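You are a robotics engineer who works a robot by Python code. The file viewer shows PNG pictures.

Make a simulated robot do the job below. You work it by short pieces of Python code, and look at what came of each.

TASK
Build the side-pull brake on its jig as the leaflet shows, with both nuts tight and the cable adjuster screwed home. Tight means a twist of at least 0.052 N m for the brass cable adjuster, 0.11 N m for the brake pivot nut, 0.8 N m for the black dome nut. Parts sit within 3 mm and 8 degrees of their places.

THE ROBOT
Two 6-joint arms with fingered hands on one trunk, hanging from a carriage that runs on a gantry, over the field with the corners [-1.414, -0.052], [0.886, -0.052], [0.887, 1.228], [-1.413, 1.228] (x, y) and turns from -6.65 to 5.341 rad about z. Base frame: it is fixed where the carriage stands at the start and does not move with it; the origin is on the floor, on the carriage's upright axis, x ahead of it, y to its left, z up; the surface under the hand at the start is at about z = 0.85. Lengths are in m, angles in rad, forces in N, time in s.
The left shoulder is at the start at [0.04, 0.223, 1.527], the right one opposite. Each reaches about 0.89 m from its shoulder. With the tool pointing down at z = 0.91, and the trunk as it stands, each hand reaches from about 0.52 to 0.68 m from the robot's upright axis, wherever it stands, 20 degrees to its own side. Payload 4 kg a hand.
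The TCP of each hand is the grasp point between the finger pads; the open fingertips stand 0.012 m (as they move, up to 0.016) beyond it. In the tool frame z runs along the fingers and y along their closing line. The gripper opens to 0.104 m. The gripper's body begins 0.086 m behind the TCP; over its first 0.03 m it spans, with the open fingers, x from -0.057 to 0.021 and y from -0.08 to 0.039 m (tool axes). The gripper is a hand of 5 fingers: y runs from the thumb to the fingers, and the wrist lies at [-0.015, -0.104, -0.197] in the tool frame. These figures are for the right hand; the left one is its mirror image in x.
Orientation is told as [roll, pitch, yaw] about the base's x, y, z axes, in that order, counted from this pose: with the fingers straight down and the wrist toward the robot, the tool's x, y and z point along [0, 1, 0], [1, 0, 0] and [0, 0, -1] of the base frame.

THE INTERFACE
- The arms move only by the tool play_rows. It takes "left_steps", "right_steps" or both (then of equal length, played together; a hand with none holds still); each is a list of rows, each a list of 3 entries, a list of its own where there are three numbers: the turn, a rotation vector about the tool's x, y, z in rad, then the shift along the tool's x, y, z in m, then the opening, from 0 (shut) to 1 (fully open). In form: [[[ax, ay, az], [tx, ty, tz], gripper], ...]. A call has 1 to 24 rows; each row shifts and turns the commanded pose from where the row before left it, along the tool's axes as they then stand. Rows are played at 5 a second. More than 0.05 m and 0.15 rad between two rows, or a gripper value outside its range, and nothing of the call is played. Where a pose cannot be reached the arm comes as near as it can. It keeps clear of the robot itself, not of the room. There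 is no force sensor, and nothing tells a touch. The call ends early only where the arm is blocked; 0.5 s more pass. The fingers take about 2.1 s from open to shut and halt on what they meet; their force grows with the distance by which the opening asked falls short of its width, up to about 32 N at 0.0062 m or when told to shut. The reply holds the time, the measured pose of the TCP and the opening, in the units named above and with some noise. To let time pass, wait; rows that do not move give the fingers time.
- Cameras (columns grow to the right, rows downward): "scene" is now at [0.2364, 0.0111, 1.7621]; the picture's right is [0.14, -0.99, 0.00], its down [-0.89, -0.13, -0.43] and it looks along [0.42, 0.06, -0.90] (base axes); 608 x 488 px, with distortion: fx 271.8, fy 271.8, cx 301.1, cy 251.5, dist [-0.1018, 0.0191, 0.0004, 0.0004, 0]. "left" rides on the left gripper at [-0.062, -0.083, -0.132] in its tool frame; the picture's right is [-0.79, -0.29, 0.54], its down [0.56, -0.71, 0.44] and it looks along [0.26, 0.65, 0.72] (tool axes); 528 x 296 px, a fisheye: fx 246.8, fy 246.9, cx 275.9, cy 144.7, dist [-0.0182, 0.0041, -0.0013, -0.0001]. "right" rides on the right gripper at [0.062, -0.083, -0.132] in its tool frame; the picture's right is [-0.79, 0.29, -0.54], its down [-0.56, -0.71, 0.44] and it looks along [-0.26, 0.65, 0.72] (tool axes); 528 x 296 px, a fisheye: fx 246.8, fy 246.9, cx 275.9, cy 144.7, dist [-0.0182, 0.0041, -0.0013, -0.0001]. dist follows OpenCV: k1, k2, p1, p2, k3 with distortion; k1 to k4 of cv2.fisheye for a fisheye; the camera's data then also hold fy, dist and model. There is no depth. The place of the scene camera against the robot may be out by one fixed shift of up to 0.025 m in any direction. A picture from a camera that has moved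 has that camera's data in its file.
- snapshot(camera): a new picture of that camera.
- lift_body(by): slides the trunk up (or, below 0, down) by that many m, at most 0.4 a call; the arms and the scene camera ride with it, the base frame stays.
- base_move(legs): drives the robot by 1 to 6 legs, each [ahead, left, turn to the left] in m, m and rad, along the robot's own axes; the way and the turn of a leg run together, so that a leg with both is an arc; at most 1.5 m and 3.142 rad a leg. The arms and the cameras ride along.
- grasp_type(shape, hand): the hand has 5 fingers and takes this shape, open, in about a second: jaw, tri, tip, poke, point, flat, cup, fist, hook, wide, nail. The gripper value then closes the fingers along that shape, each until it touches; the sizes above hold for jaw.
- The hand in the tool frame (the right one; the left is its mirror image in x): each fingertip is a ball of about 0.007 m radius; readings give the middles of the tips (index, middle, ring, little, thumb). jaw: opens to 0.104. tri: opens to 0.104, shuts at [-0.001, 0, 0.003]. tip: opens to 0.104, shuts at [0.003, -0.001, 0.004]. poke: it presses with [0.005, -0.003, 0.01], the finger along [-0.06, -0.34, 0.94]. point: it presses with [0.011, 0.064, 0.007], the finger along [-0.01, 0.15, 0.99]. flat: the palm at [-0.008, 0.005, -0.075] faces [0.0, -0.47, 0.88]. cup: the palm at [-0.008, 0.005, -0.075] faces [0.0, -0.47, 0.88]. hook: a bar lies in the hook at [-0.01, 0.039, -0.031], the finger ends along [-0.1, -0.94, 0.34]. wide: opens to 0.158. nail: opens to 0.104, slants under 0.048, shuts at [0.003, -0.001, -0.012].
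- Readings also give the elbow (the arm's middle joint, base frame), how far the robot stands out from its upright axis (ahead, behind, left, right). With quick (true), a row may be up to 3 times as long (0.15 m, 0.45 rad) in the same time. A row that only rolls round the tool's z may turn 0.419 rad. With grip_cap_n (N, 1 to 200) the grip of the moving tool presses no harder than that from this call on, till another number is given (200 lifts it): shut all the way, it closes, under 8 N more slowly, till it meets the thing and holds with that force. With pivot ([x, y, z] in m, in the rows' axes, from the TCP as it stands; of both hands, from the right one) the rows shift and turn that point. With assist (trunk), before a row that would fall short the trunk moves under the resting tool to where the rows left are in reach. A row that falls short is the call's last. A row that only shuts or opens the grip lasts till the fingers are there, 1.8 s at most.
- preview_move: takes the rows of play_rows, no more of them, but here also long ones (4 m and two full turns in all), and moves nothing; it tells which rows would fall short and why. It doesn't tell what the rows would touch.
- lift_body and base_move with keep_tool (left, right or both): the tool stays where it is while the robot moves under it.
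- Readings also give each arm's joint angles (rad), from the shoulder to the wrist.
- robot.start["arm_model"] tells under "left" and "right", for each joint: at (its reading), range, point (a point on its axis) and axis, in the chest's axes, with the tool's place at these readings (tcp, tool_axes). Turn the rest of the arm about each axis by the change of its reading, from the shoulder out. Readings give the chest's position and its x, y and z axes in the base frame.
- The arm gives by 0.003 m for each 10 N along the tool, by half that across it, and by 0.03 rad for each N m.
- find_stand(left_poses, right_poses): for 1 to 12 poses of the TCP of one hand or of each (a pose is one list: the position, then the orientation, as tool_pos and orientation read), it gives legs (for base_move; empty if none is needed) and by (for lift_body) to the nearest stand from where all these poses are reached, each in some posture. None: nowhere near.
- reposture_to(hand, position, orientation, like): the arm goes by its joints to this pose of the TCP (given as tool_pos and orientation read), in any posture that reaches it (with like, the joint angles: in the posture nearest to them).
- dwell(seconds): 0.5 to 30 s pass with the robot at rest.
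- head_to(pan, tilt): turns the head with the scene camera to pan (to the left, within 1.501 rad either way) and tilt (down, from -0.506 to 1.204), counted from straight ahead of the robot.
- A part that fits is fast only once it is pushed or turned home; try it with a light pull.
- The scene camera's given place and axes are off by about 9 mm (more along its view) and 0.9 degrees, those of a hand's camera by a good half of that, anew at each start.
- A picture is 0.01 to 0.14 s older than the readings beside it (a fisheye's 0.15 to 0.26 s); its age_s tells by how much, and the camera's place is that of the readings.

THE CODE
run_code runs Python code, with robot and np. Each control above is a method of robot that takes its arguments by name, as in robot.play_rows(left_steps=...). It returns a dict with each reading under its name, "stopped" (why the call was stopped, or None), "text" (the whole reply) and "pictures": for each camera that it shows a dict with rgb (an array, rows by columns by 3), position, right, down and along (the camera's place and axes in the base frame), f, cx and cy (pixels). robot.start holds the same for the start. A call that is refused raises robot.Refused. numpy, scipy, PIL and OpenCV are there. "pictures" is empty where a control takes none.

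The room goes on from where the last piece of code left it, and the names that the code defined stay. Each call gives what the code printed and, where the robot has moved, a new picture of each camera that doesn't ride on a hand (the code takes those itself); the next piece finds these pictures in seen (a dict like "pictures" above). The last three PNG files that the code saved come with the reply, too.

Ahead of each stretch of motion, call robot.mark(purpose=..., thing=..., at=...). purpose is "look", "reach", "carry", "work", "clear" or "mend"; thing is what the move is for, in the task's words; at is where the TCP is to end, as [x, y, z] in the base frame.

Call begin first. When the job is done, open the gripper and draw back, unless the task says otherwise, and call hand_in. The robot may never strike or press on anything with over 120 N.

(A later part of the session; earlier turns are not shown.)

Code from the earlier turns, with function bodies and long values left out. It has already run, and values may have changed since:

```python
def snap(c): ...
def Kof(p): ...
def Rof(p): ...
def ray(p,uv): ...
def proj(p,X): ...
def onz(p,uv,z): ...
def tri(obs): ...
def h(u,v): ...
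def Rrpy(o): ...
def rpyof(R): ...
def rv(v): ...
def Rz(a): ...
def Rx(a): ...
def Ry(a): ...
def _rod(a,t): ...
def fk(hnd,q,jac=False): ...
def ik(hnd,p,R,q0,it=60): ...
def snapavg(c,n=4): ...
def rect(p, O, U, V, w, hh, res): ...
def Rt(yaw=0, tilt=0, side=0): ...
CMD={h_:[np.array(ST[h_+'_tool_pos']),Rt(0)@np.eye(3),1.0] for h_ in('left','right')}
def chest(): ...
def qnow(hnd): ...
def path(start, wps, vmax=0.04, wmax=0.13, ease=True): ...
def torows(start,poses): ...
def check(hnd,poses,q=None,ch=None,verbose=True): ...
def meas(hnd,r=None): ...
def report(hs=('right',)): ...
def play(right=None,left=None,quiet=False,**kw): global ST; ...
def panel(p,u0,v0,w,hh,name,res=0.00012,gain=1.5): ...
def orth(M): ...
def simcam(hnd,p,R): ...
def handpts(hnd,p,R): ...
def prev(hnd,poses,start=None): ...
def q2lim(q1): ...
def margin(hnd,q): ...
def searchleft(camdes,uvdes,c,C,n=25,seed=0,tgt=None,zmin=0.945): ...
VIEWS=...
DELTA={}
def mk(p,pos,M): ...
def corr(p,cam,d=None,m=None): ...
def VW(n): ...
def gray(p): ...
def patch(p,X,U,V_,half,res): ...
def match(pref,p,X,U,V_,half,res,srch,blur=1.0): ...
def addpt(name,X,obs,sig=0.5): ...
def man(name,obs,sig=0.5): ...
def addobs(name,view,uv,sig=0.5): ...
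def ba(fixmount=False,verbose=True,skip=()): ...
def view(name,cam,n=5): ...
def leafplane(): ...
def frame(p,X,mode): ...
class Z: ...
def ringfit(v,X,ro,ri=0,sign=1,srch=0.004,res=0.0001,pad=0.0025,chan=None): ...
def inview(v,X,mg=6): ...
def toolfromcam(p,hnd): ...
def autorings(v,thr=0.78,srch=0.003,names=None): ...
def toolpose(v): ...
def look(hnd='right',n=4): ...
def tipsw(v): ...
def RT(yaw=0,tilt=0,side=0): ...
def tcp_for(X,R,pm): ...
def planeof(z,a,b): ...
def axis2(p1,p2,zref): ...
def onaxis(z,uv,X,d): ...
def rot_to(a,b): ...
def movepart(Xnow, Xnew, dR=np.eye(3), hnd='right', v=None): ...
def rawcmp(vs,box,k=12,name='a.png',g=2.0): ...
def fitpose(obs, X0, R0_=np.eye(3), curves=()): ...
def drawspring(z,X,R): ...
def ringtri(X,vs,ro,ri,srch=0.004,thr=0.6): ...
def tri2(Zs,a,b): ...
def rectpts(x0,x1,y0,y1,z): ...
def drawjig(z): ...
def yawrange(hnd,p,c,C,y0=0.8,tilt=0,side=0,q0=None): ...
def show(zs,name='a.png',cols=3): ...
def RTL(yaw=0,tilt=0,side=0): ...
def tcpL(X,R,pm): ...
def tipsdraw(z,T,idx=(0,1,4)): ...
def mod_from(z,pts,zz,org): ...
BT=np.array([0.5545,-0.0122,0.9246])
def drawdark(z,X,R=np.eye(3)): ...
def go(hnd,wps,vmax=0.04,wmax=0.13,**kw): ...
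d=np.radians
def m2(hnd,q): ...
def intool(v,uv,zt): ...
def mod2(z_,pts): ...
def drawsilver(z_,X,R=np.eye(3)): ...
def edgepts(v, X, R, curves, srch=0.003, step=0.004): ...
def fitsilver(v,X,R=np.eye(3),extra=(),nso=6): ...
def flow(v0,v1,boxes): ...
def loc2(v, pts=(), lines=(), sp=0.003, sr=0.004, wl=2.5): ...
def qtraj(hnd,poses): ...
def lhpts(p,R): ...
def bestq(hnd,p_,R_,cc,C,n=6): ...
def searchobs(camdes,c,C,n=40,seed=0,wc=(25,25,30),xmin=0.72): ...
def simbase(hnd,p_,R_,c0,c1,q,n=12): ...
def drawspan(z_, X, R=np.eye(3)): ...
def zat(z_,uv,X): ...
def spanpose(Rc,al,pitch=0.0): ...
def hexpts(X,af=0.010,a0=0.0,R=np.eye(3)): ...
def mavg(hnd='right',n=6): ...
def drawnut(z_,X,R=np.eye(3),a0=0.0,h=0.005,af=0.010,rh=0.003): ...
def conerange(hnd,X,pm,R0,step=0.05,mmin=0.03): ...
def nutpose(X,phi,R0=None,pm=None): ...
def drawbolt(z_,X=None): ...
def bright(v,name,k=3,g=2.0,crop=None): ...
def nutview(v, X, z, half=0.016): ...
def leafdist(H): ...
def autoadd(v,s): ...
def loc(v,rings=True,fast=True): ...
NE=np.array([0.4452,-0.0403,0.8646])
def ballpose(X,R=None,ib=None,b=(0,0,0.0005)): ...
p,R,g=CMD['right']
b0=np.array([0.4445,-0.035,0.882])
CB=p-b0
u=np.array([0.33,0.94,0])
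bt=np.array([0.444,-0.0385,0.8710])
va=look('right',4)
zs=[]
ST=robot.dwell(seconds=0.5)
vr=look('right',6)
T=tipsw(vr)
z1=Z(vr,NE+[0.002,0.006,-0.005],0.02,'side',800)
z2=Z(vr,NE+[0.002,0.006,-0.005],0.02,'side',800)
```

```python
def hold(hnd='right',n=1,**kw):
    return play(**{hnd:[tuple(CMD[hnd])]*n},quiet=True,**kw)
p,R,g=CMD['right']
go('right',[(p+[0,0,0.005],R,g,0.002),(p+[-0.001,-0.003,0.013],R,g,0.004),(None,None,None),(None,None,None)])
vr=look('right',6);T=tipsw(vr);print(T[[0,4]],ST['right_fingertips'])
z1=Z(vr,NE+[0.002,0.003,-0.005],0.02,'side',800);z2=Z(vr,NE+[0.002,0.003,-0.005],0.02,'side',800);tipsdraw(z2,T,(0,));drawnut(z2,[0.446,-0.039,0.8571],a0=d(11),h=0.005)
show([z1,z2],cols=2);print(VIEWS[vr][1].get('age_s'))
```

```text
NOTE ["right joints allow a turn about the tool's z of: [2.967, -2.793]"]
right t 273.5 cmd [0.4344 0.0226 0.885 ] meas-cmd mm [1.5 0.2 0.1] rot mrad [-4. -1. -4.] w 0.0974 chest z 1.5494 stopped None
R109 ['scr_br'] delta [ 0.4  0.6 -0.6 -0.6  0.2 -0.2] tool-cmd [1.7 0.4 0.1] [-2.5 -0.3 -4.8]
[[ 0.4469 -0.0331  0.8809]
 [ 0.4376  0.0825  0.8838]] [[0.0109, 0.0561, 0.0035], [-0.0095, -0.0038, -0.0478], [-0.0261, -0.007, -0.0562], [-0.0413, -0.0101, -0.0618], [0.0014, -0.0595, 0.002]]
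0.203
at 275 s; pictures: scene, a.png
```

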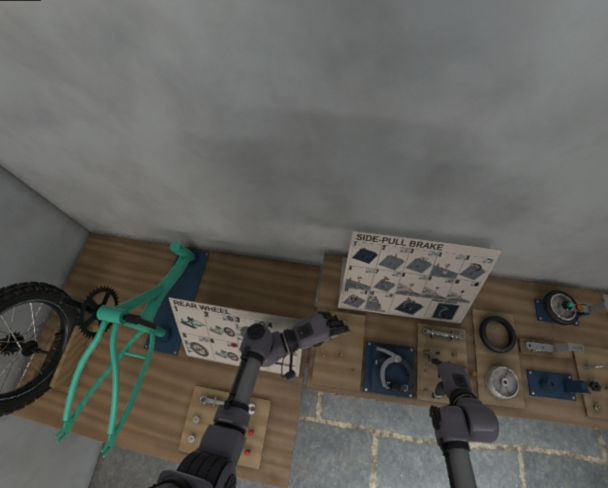

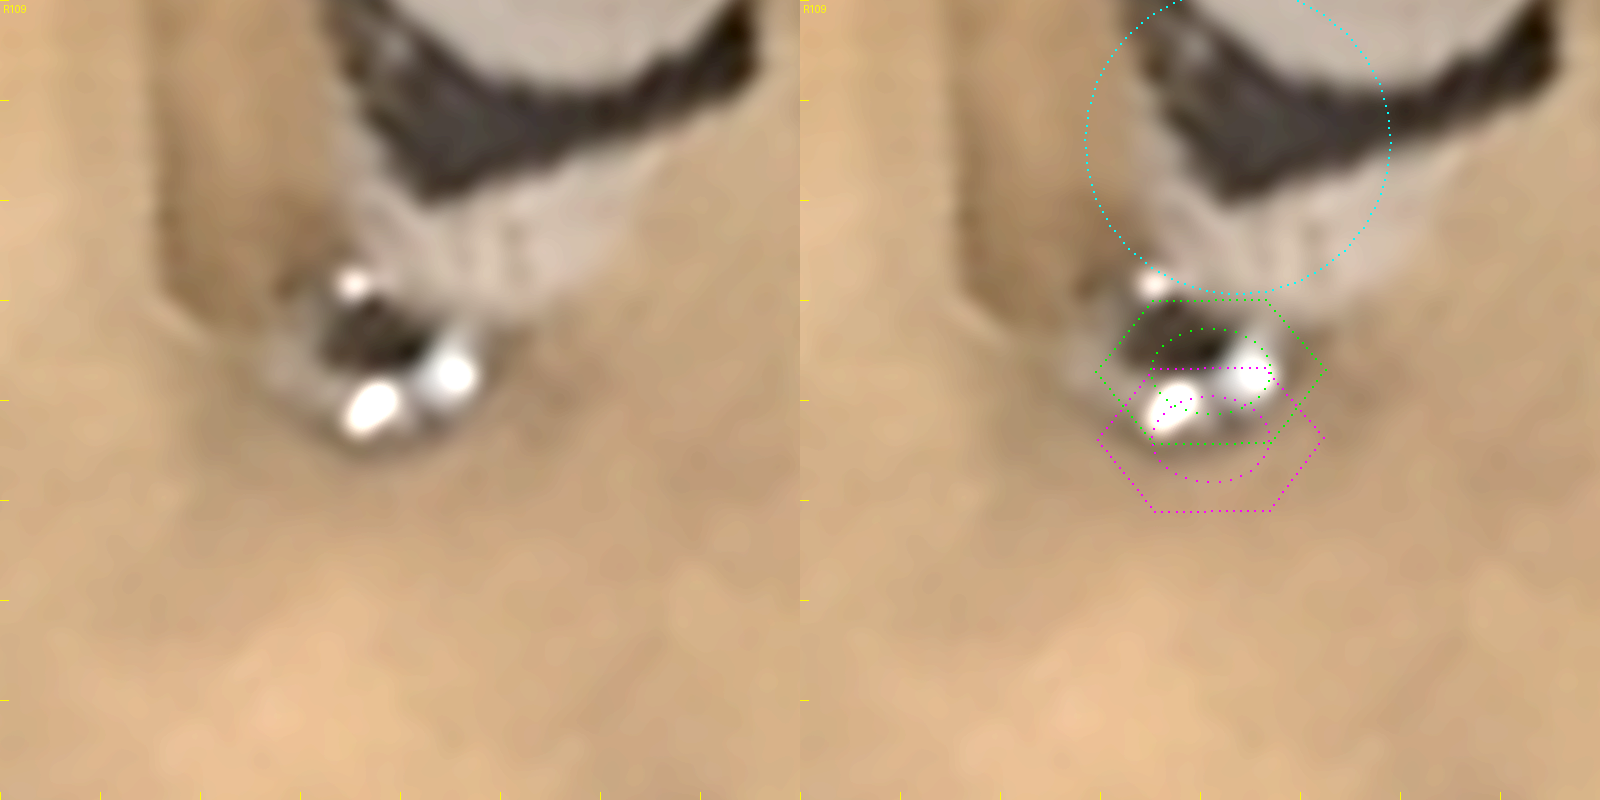

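```python
p,R,g=CMD['right']
p1=np.array([p[0]+0.0027,p[1]-0.003,0.8718])
go('right',[(p1+[0,0,0.005],R,g,0.005),(p1,R,g,0.0025),(None,None,None)])
va=look('right',3)
go('right',[(p1+[-0.002,0.007,0],R,g,0.003),(p1+[-0.008,0.02,0],R,g,0.004),(None,None,None),(None,None,None)])
vr=look('right',6)
zs=[]
for v in (va,vr):
    T=tipsw(v);print(T[0]);zs.append(Z(v,[0.444,-0.03,0.86],0.03,'side',800))
show(zs,cols=2)
```

```text
NOTE ["right joints allow a turn about the tool's z of: [2.967, -2.793]"]
right t 278.7 cmd [0.4371 0.0196 0.8718] meas-cmd mm [ 2.1 -0.9  2. ] rot mrad [-11.  -2.  -2.] w 0.0974 chest z 1.5495 stopped None
R110 ['scr_br'] delta [ 0.2  0.4 -0.4 -0.4  0.1 -0.1] tool-cmd [1.7 0.2 1.1] [-5.7  0.3 -5. ]
NOTE ["right joints allow a turn about the tool's z of: [2.967, -2.793]"]
right t 280.8 cmd [0.4291 0.0396 0.8718] meas-cmd mm [ 1.2 -0.1 -1.4] rot mrad [-4. -0. -4.] w 0.1021 chest z 1.5494 stopped None
R111 ['scr_br', 'scr_fl', 'scr_fr'] delta [ 0.   0.8  0.3 -0.6 -0.3 -0.3] tool-cmd [ 1.2 -0.4 -1. ] [-2.3 -0.9 -5.3]
[ 0.4499 -0.0352  0.8679]
[ 0.4397 -0.0133  0.8648]
at 281 s; pictures: scene, a.png
```

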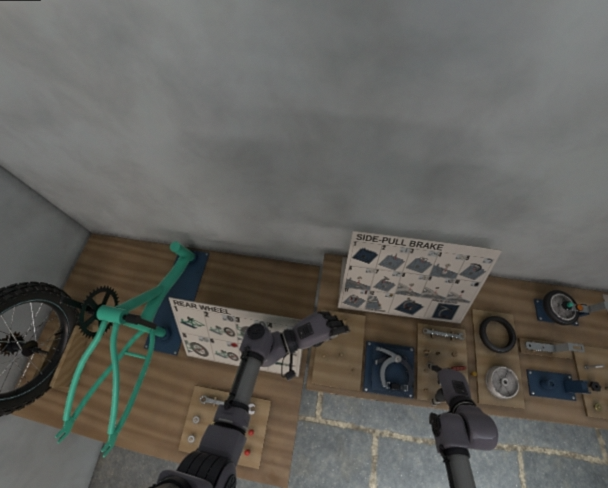

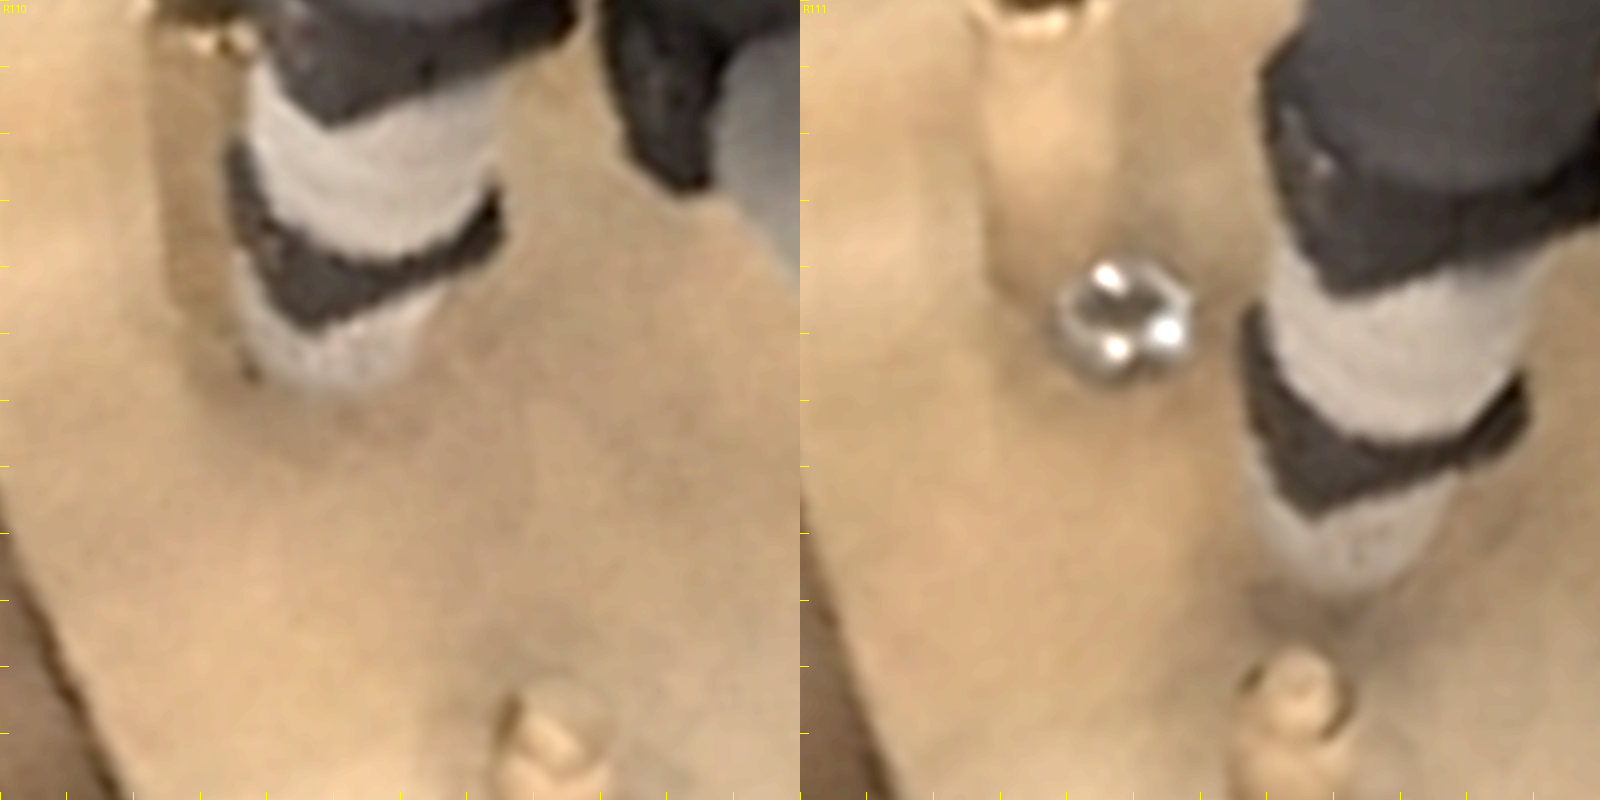

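```python
NUT=onz(VW(vr),zs[1].uv(1127-800,307),0.8596);print(NUT)
p,R,g=CMD['right']
go('right',[(p+[-0.004,-0.006,0.04],RT(d(12),d(2)),1.0,0.02)])
ST=robot.grasp_type(shape='point',hand='right');CMD['right'][2]=1.0
Rp=RT(d(85),d(11));IB=np.array([0.0112,0.063,0.0])+[-0.0015,-0.001,0.0005]
bt=NUT+[0,0.002,0.0065]
pb=ballpose(bt,Rp,IB,(0.001,0,0));print(pb)
Rm=RT(d(50),d(7))
wps=[(ballpose(bt+[-0.003,0.012,0.04],Rm,IB),Rm,1.0),(pb+[0,0.004,0.025],Rp,1.0),(pb+[0,0.002,0.010],Rp,1.0,0.008),(None,None,None),(None,None,None)]
go('right',wps)
vr=look('right',6);T=tipsw(vr);print(T.round(4),ST['right_fingertips'])
z1=Z(vr,NUT,0.03,'side',800);tipsdraw(z1,T,(0,));drawnut(z1,NUT-[0,0,0.0025],a0=d(45),h=0.005);z1.circ([0.4491,-0.0531,0.8546],0.0057);z1.circ([0.4491,-0.0531,0.883],0.0057)
show([z1],cols=1);bright(vr,'b.png',3,1.6)
```

```text
[ 0.446  -0.0424  0.8596]
NOTE ["right joints allow a turn about the tool's z of: [3.142, -2.618]"]
right t 282.0 cmd [0.4251 0.0336 0.9118] meas-cmd mm [ 2.6 -1.2  0.3] rot mrad [-6. -4.  1.] w 0.1021 chest z 1.5494 stopped None
[ 0.3834 -0.045   0.8549]
Traceback (most recent call last):
  File "code209", line 10, in <module>
    go('right',wps)
    ~~^^^^^^^^^^^^^
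  File "code84", line 6, in go
    if not t.startswith('every') or (len(poses)>24 and w[0]>0.002): raise RuntimeError('unreachable %s %s'%(w,t))
                                                                    ^^^^^^^^^^^^^^^^^^^^^^^^^^^^^^^^^^^^^^^^^^^^^
RuntimeError: unreachable (np.float64(0.03089705928926294), np.float64(0.09260847642918602), np.float64(0.6), array([ 0.5889,  0.4589,  0.1275,  1.211 , -1.4507, -2.4607])) right hand would fall short: row 11, 12, 13 (row 11: the arm is stretched; short by 0.004 m and 0.052 rad; the last pose is in reach with the trunk moved by -0.1 m; with assist the robot looks for a place from which the rows are in reach)
at 284 s; pictures: scene
```

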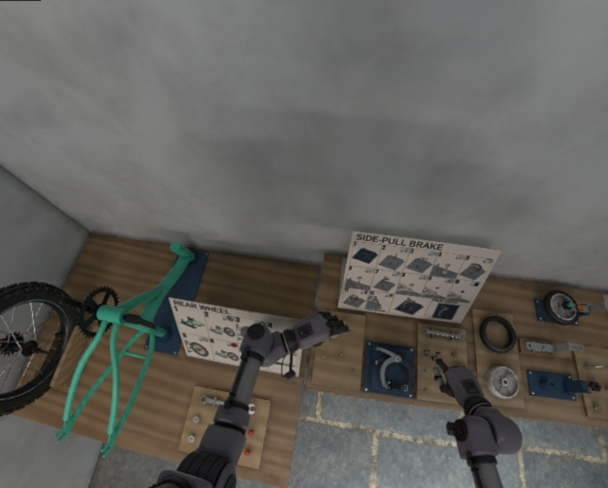

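```python
c,C=chest();print(c)
def reach(hnd,p_,R_,cc):
    q,e,m=bestq(hnd,p_,R_,cc,C,3);return (round(e,3),round(m,2),round(q[2],2))
for dx,dy,dz in [(0,0,0),(0,0,-0.05),(0,0,-0.1),(-0.05,0,-0.05),(-0.05,0,-0.1),(0,0.05,-0.1),(-0.05,0.05,-0.1),(0,-0.05,-0.05),(0,-0.05,0),(-0.05,0.05,-0.15)]:
    cc=c+[dx,dy,dz]
    print((dx,dy,dz),'range',yawrange('right',BT+[0,0,0.005],cc,C),'drag',[reach('right',ballpose([0.405,-0.022,0.866],RT(d(y),d(11)),IB),RT(d(y),d(11)),cc) for y in (60,80)],'pinch',reach('right',[0.405,-0.028,0.852],RT(d(105)),cc),'peg',reach('right',[0.404,0.006,0.868],RT(d(130)),cc),'left',end=' ')
    simbase('left',CMD['left'][0],CMD['left'][1],c,cc,qnow('left'))
```

```text
[0.7989 0.312  1.5494]
(0, 0, 0) range [-22, 148] drag [(np.float64(0.0), np.float64(0.43), np.float64(0.46)), (np.float64(0.062), np.float64(0.43), np.float64(0.47))] pinch (np.float64(0.0), np.float64(0.53), np.float64(0.57)) peg (np.float64(0.0), np.float64(0.33), np.float64(0.85)) left left err 0.0000 margin 0.02 [-0.12 -0.17  1.32  1.58 -1.07 -1.86]
(0, 0, -0.05) range [-11, 123] drag [(np.float64(0.0), np.float64(0.87), np.float64(1.06)), (np.float64(0.0), np.float64(0.52), np.float64(0.59))] pinch (np.float64(0.0), np.float64(0.4), np.float64(1.06)) peg (np.float64(0.0), np.float64(0.18), np.float64(1.2)) left left err 0.0000 margin -0.03 [-0.21 -0.22  1.58  1.44 -1.09 -1.67]
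(0, 0, -0.1) range [-5, 114] drag [(np.float64(0.0), np.float64(0.91), np.float64(1.33)), (np.float64(0.0), np.float64(0.53), np.float64(1.06))] pinch (np.float64(0.0), np.float64(0.32), np.float64(1.33)) peg (np.float64(0.0), np.float64(0.08), np.float64(1.44)) left left err 0.0000 margin -0.09 [-0.27 -0.28  1.79  1.31 -1.14 -1.5 ]
(-0.05, 0, -0.05) range [17, 123] drag [(np.float64(0.0), np.float64(0.83), np.float64(1.28)), (np.float64(0.0), np.float64(0.59), np.float64(0.98))] pinch (np.float64(0.0), np.float64(0.4), np.float64(1.21)) peg (np.float64(0.0), np.float64(0.16), np.float64(1.31)) left left err 0.0000 margin 0.02 [-0.22 -0.08  1.61  1.56 -1.09 -1.64]
(-0.05, 0, -0.1) range [22, 108] drag [(np.float64(0.0), np.float64(0.84), np.float64(1.51)), (np.float64(0.0), np.float64(0.61), np.float64(1.28))] pinch (np.float64(0.0), np.float64(0.31), np.float64(1.45)) peg (np.float64(0.0), np.float64(0.05), np.float64(1.54)) left left err 0.0000 margin 0.02 [-0.27 -0.12  1.82  1.45 -1.11 -1.46]
(0, 0.05, -0.1) range [-8, 114] drag [(np.float64(0.0), np.float64(0.84), np.float64(1.2)), (np.float64(0.0), np.float64(0.46), np.float64(0.79))] pinch (np.float64(0.0), np.float64(0.3), np.float64(1.1)) peg (np.float64(0.0), np.float64(0.06), np.float64(1.22)) left left err 0.0000 margin -0.06 [-0.12 -0.25  1.67  1.32 -1.11 -1.48]
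(-0.05, 0.05, -0.1) range [20, 111] drag [(np.float64(0.0), np.float64(0.87), np.float64(1.39)), (np.float64(0.0), np.float64(0.53), np.float64(1.09))] pinch (np.float64(0.0), np.float64(0.29), np.float64(1.25)) peg (np.float64(0.0), np.float64(0.03), np.float64(1.34)) left left err 0.0000 margin 0.02 [-0.13 -0.11  1.7   1.44 -1.1  -1.44]
(0, -0.05, -0.05) range [-8, 126] drag [(np.float64(0.0), np.float64(0.89), np.float64(1.18)), (np.float64(0.0), np.float64(0.57), np.float64(0.91))] pinch (np.float64(0.0), np.float64(0.43), np.float64(1.27)) peg (np.float64(0.0), np.float64(0.2), np.float64(1.39)) left left err 0.0000 margin -0.04 [-0.35 -0.23  1.69  1.44 -1.12 -1.7 ]
(0, -0.05, 0) range [-20, 143] drag [(np.float64(0.0), np.float64(0.76), np.float64(0.8)), (np.float64(0.03), np.float64(0.47), np.float64(0.5))] pinch (np.float64(0.0), np.float64(0.52), np.float64(0.95)) peg (np.float64(0.0), np.float64(0.31), np.float64(1.11)) left left err 0.0000 margin 0.01 [-0.26 -0.18  1.44  1.58 -1.09 -1.88]
(-0.05, 0.05, -0.15) range [22, 100] drag [(np.float64(0.0), np.float64(0.93), np.float64(1.59)), (np.float64(0.0), np.float64(0.54), np.float64(1.33))] pinch (np.float64(0.0), np.float64(0.2), np.float64(1.46)) peg (np.float64(0.028), np.float64(0.0), np.float64(1.54)) left left err 0.0000 margin 0.02 [-0.16 -0.15  1.88  1.33 -1.14 -1.28]
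at 284 s; pictures: none, as the robot has not moved
```

```python
Rp=RT(d(62),d(11));bt=np.array([0.4453,-0.040,0.8596+0.007])
pb=ballpose(bt,Rp,IB,(0.001,0,0));print(pb)
Rm=RT(d(40),d(7))
wps=[(ballpose(bt+[-0.003,0.012,0.04],Rm,IB),Rm,1.0),(pb+[0,0.004,0.025],Rp,1.0),(pb+[0,0.002,0.010],Rp,1.0,0.008),(None,None,None),(None,None,None)]
go('right',wps)
vr=look('right',6);T=tipsw(vr);print(T.round(4),ST['right_fingertips'])
z1=Z(vr,NUT,0.03,'side',800);tipsdraw(z1,T,(0,));drawnut(z1,NUT-[0,0,0.0025],a0=d(45),h=0.005);z1.circ([0.4491,-0.0531,0.8546],0.0057);z1.circ([0.4491,-0.0531,0.883],0.0057)
show([z1],cols=1);bright(vr,'b.png',3,1.6)
```

```text
[ 0.3858 -0.0202  0.8553]
NOTE ["right joints allow a turn about the tool's z of: [1.047, -0.524]"]
right t 286.3 cmd [ 0.3858 -0.0182  0.8653] meas-cmd mm [ 1.6 -1.  -0.4] rot mrad [-1. -2. -4.] w 0.0962 chest z 1.5494 stopped None
R112 ['scr_br', 'scr_fr'] delta [ 0.7  1.   0.7 -0.3  0.7 -0.7] tool-cmd [ 1.6  0.6 -0.8] [-0.4 -1.3 -3. ]
[[ 0.4472 -0.0371  0.8768]
 [ 0.3673 -0.0169  0.919 ]
 [ 0.3559 -0.0305  0.9239]
 [ 0.3467 -0.0432  0.9281]
 [ 0.4178 -0.0132  0.8969]] [[0.0108, 0.0631, -0.0003], [-0.009, -0.0073, -0.0569], [-0.0264, -0.01, -0.0624], [-0.0419, -0.0113, -0.0669], [0.018, 0.0305, -0.0271]]
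at 286 s; pictures: scene, a.png, b.png
```

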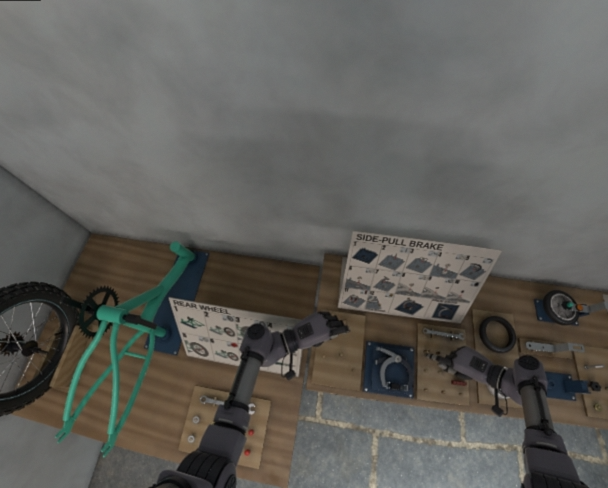

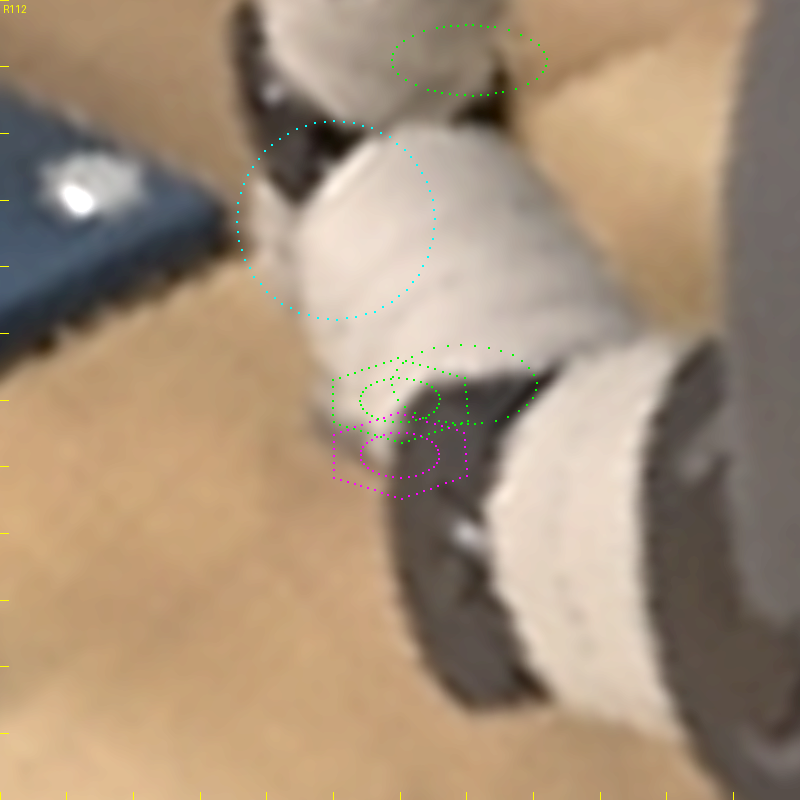

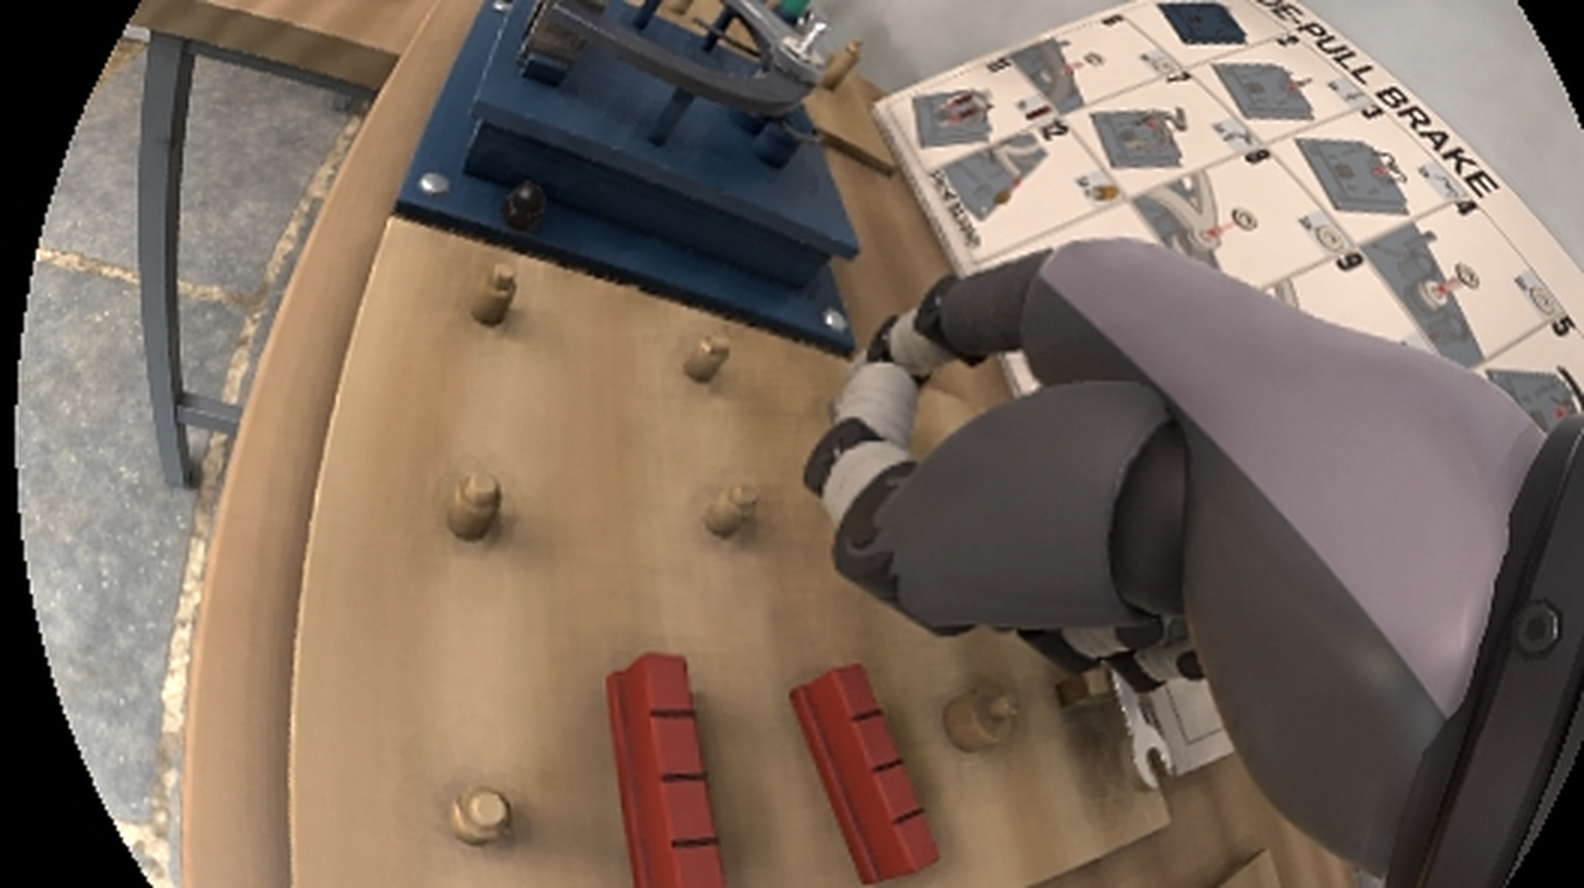

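```python
vl=look('left',8)
z1=Z(vl,[0.42,-0.02,0.885],0.06,'side',900);tipsdraw(z1,T,(0,4));z1.circ([0.404,0.006,0.8676],0.0025)
show([z1],cols=1)
pp,RR=toolpose(vr)
for uv in [(835/3,455/3),(872/3,545/3)]:
    print([ (pp+RR@intool(vr,uv,zt)).round(3) for zt in (-0.025,-0.032,-0.04)])
```

```text
[array([ 0.401, -0.001,  0.891]), array([0.396, 0.005, 0.896]), array([0.39 , 0.011, 0.903])]
[array([ 0.383, -0.007,  0.888]), array([ 0.379, -0.001,  0.894]), array([0.375, 0.006, 0.901])]
at 286 s; pictures: a.png
```

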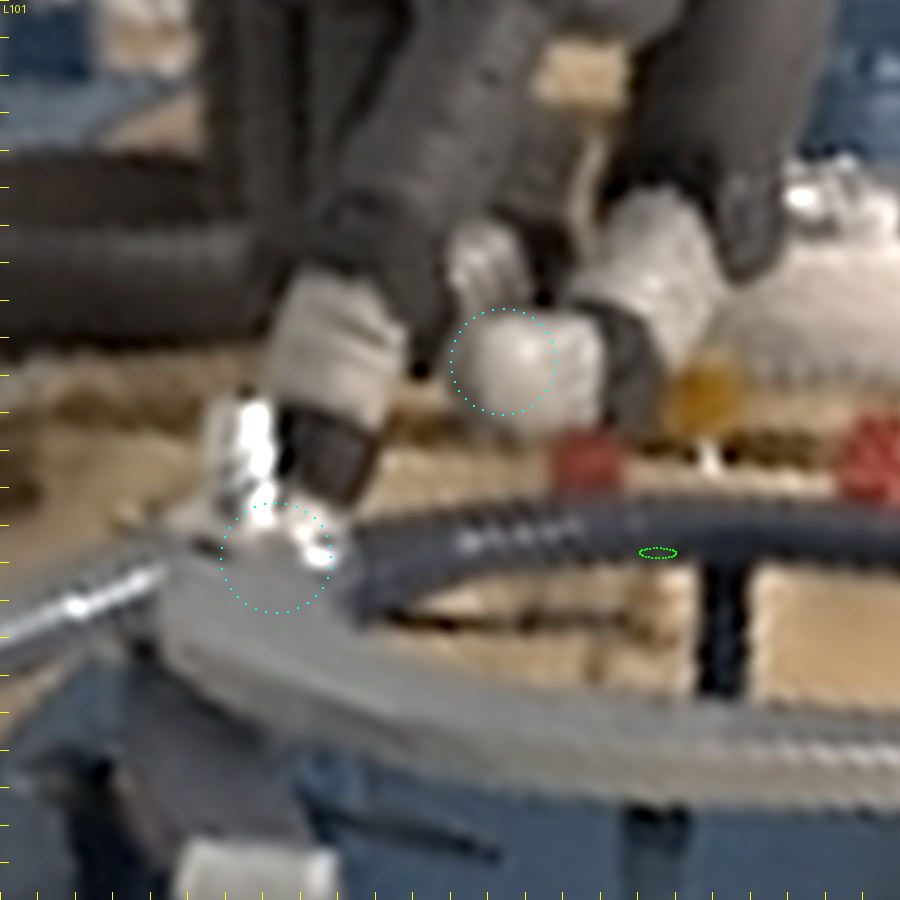

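```python
p,R,g=CMD['right']
b_cmd=p+R@IB   # commanded ball place
Rp=RT(d(62),d(10))
b1=b_cmd+[-0.0016,-0.0005,-0.012]
go('right',[(b1+[0,0,0.004]-Rp@IB,Rp,g,0.004),(b1-Rp@IB,Rp,g,0.002),(None,None,None)])
print(ST['right_fingertips'][0],mavg(n=2))
u=np.array([-0.85,0.53,0])
go('right',[(b1+u*0.013-Rp@IB,Rp,g,0.003),(None,None,None),(None,None,None)])
print(ST['right_fingertips'][0],mavg(n=2))
vr=look('right',6);T=tipsw(vr);print(T[0])
z1=Z(vr,NUT,0.03,'side',800);tipsdraw(z1,T,(0,));drawnut(z1,NUT-[0,0,0.0025]+u*0.012,a0=d(45),h=0.005);z1.circ([0.4491,-0.0531,0.8546],0.0057);z1.circ([0.4491,-0.0531,0.883],0.0057)
show([z1,Z(vr,NUT,0.03,'side',800)],cols=2)
```

```text
NOTE ["right joints allow a turn about the tool's z of: [1.047, -0.349]"]
right t 287.7 cmd [ 0.3841 -0.0186  0.8544] meas-cmd mm [0.8 0.6 0.6] rot mrad [ -3. -12.  -3.] w 0.0 chest z 1.5495 stopped None
[0.0121, 0.0647, -0.0006] (array([1.045 , 1.1317, 0.2314]), array([ -2.2848, -11.827 ,  -4.3007]))
NOTE ["right joints allow a turn about the tool's z of: [1.047, -0.175]"]
right t 289.2 cmd [ 0.373  -0.0117  0.8544] meas-cmd mm [2.9 0.8 0.2] rot mrad [-0. -6. -3.] w 0.0 chest z 1.5494 stopped None
[0.0104, 0.0638, 0.0006] (array([ 0.8982,  0.8281, -0.4569]), array([-0.3492, -5.7855, -3.337 ]))
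R113 ['scr_br'] delta [ 0.3  0.1  0.4  0.1  0.2 -0.1] tool-cmd [ 1.   1.1 -0.6] [-0.1 -5.7 -3. ]
[ 0.4345 -0.0309  0.8645]
at 289 s; pictures: scene, a.png
```

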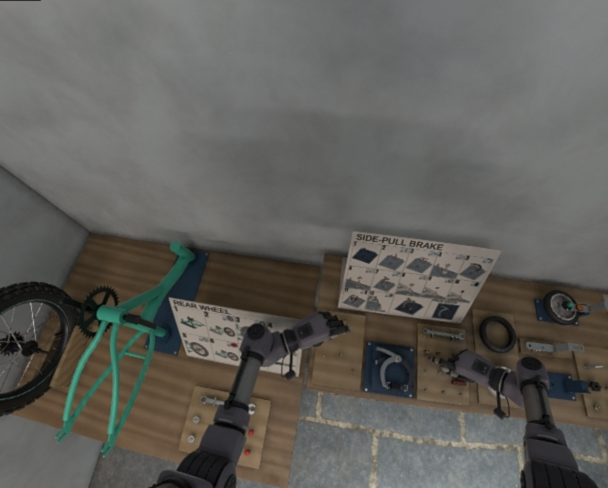

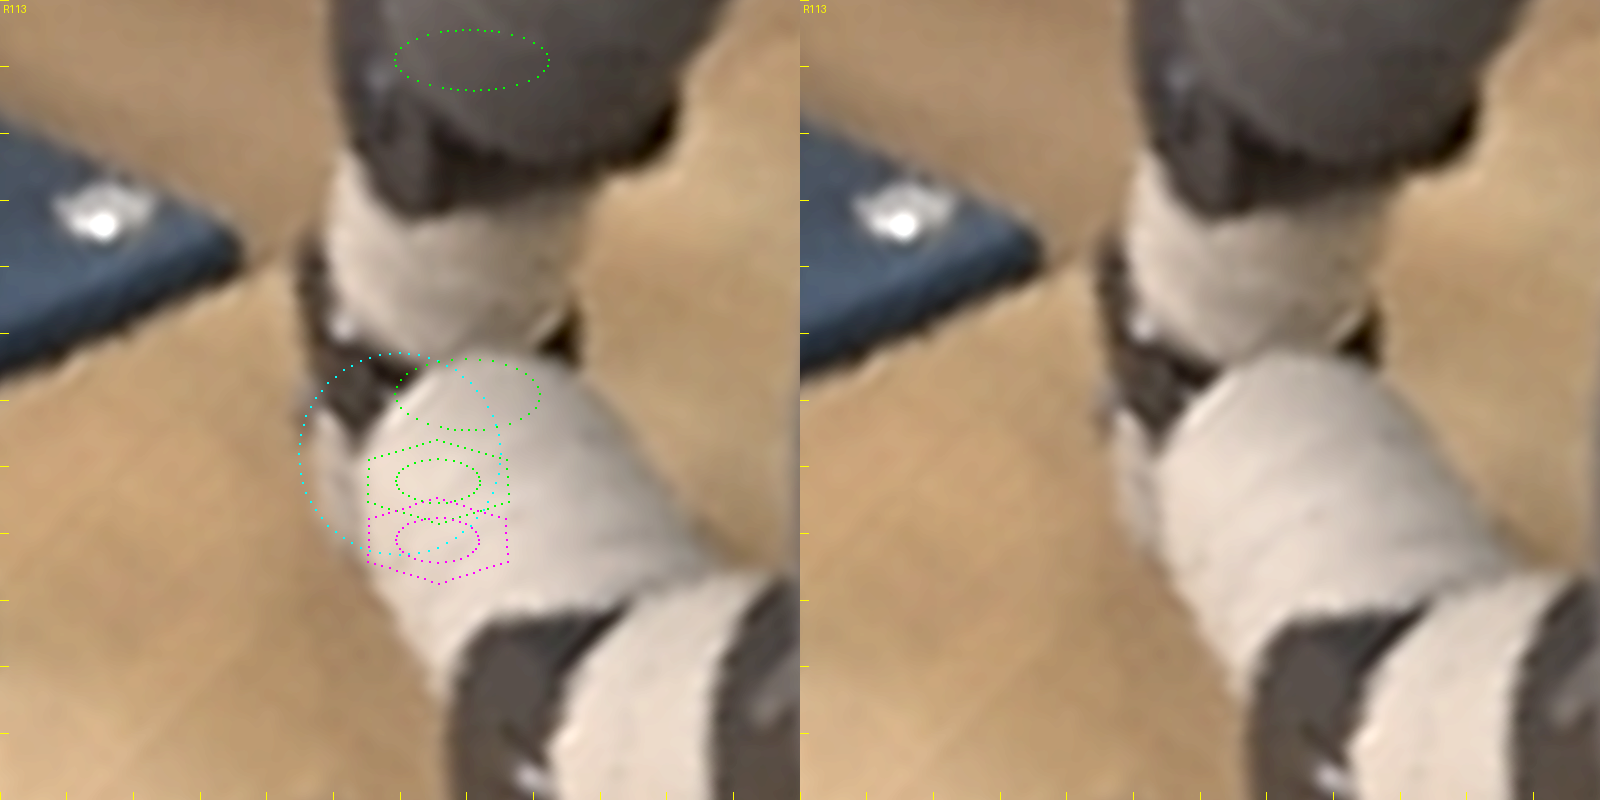

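```python
p,R,g=CMD['right'];b2=p+R@IB
Rp=RT(d(53),d(9.5));b3=b2+[-0.029,0.008,-0.0008]
go('right',[(p+[-0.003,0.001,-0.0008],R,g,0.003),(b3-Rp@IB,Rp,g,0.004),(None,None,None),(None,None,None)])
print(ST['right_fingertips'][0],mavg(n=2))
vr=look('right',6);T=tipsw(vr);print(T[0])
z1=Z(vr,[0.425,-0.033,0.86],0.035,'side',900);tipsdraw(z1,T,(0,));drawnut(z1,NUT-[0,0,0.0025],a0=d(45),h=0.005);z1.circ([0.4491,-0.0531,0.8546],0.0057);z1.circ([0.4491,-0.0531,0.883],0.0057)
show([z1],cols=1)
```

```text
NOTE ["right joints allow a turn about the tool's z of: [0.873, -0.349]"]
right t 291.7 cmd [0.3478 0.0053 0.8541] meas-cmd mm [0.7 1.6 0.4] rot mrad [-2. -4. -2.] w 0.0961 chest z 1.5494 stopped None
[0.0104, 0.0638, 0.0006] (array([ 1.6317,  1.9187, -0.0138]), array([-2.6577, -6.4565, -3.4888]))
R114 ['scr_br', 'scr_fr'] delta [-0.4  0.5 -0.8 -0.3 -0.6 -0.2] tool-cmd [ 1.1  1.3 -0.2] [-3.1 -5.9 -4.3]
[ 0.4055 -0.0231  0.8642]
at 292 s; pictures: scene, a.png
```

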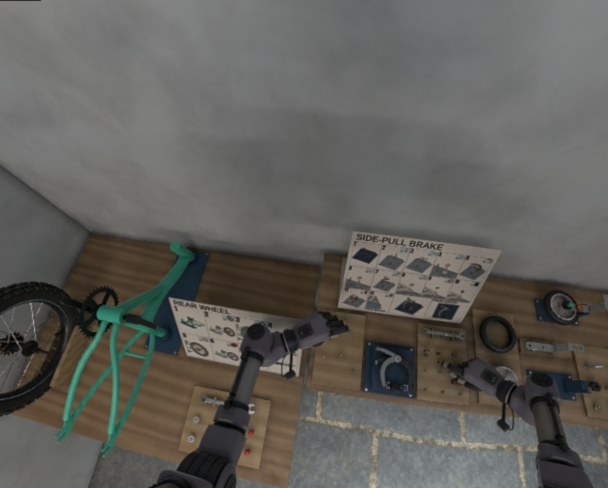

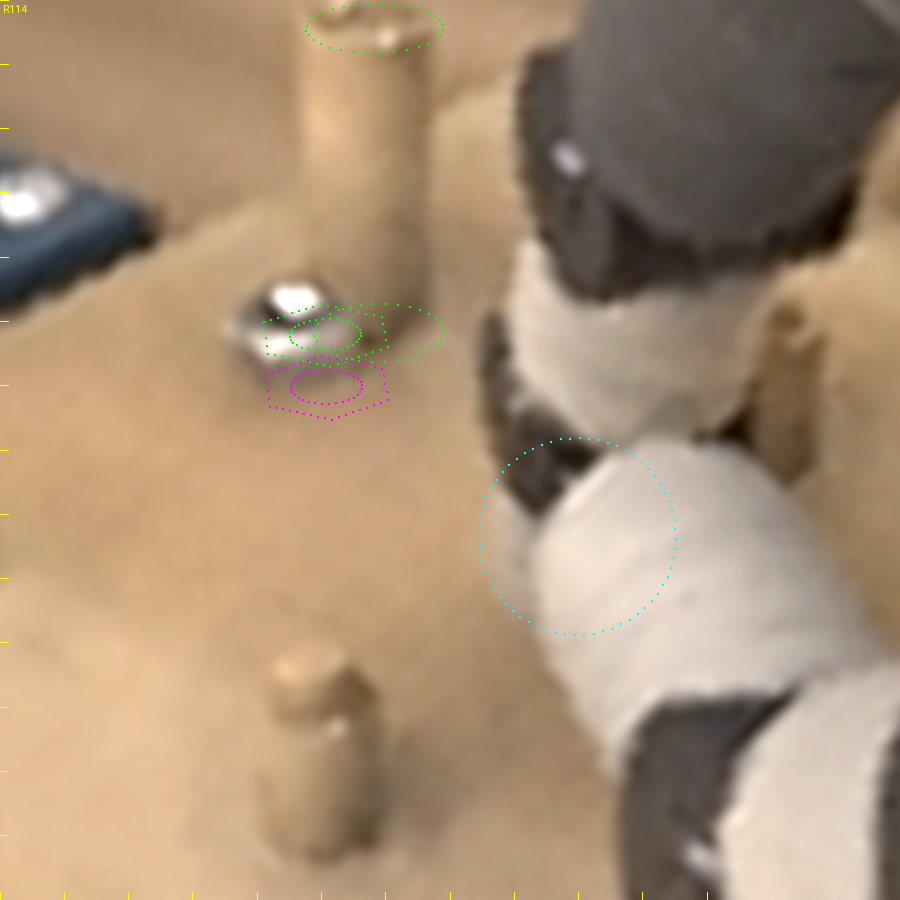

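```python
NUT=np.array([0.4484,-0.0422,0.8596])
PMN=np.array([0.0028,-0.004,-0.003])
Rn=RT(d(-105),d(3))
pg=np.array([NUT[0],NUT[1],0.8546])-Rn@PMN
p,R,g=CMD['right']
wps=[(p+[0.005,0,0.02],R,1.0),([0.39,-0.005,0.925],RT(d(20),d(3)),1.0),([0.43,-0.025,0.925],RT(d(-50),d(3)),0.22),(pg+[0,0.008,0.045],Rn,0.22),(pg,Rn,0.22)]
ps=path(CMD['right'],wps);check('right',ps);print(qtraj('right',ps)[::3].round(2));print(prev('right',ps[:24]),len(ps))
for y in(-120,-90,-60):print(y,reach('right',[0.404,0.006,0.862],RT(d(y),d(3)),c),reach('right',[0.449,0.006,0.862],RT(d(y),d(3)),c))
```

```text
check right n 26 err 0.0000 margin 0.13 jump 0.29 q [ 0.09 -0.05  0.87 -0.76 -1.29  2.19]
[[-0.1   0.64  1.02  1.71 -1.03 -1.82]
 [-0.37  0.64  1.49  1.4  -0.64 -1.13]
 [-0.46  0.49  1.68  0.69 -0.52 -0.33]
 [-0.45  0.32  1.66  0.08 -0.52  0.32]
 [-0.41  0.17  1.6  -0.39 -0.64  0.87]
 [-0.33  0.05  1.54 -0.66 -0.85  1.25]
 [-0.22 -0.02  1.42 -0.79 -1.07  1.58]
 [-0.1  -0.06  1.27 -0.8  -1.29  1.87]
 [ 0.04 -0.06  1.02 -0.75 -1.36  2.12]]
every row is in reach 26
-120 (np.float64(0.0), np.float64(0.22), np.float64(1.0)) (np.float64(0.0), np.float64(0.13), np.float64(1.01))
-90 (np.float64(0.0), np.float64(0.22), np.float64(1.16)) (np.float64(0.0), np.float64(0.13), np.float64(1.16))
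-60 (np.float64(0.0), np.float64(0.28), np.float64(1.26)) (np.float64(0.0), np.float64(0.18), np.float64(1.27))
at 292 s; pictures: scene
```

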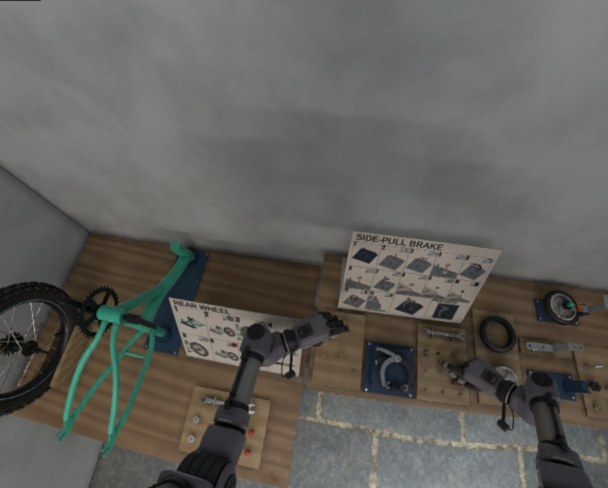

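```python
robot.mark(purpose='mend',thing='brake pivot nut',at=pg.round(4).tolist())
p,R,g=CMD['right']
go('right',[(p+[0.005,0,0.025],R,1.0,0.02),([0.385,-0.005,0.925],RT(d(20),d(3)),1.0)])
ST=robot.grasp_type(shape='nail',hand='right');CMD['right'][2]=1.0
go('right',[([0.42,-0.02,0.925],RT(d(-30),d(3)),0.2),(pg+[0,0.006,0.05],RT(d(-90),d(3)),0.2),(pg+[0,0.005,0.032],Rn,0.2),(None,None,None),(None,None,None)])
vr=look('right',8);vl=look('left',6);T=tipsw(vr);print(T[[0,4]],ST['right_fingertips'])
z1=Z(vr,NUT,0.02,'top',800);z1.line(hexpts(NUT,0.01,0));z1.circ([0.4491,-0.0531,0.8596],0.0057)
show([z1,Z(vr,NUT,0.02,'top',800)],cols=2);bright(vr,'b.png',3,1.6)
```

```text
NOTE ["right joints allow a turn about the tool's z of: [3.316, -2.443]"]
right t 293.5 cmd [ 0.385 -0.005  0.925] meas-cmd mm [1.  0.7 0. ] rot mrad [ 0. -5. -1.] w 0.0961 chest z 1.5494 stopped None
NOTE ["right joints allow a turn about the tool's z of: [1.047, -4.712]"]
right t 298.7 cmd [ 0.4451 -0.0334  0.8838] meas-cmd mm [ 2.3  1.7 -0.9] rot mrad [-8. -0. -3.] w 0.0207 chest z 1.5494 stopped None
R115 [] delta [0. 0. 0. 0. 0. 0.] tool-cmd [ 1.6  0.5 -0. ] [-8.2  0.5 -4.4]
[[ 0.4296 -0.0354  0.8964]
 [ 0.4653 -0.0381  0.8957]] [[0.007, 0.0165, -0.0117], [-0.01, -0.004, -0.0466], [-0.0263, -0.0074, -0.0552], [-0.0417, -0.0102, -0.0618], [0.0003, -0.0186, -0.0129]]
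at 299 s; pictures: scene, a.png, b.png
```

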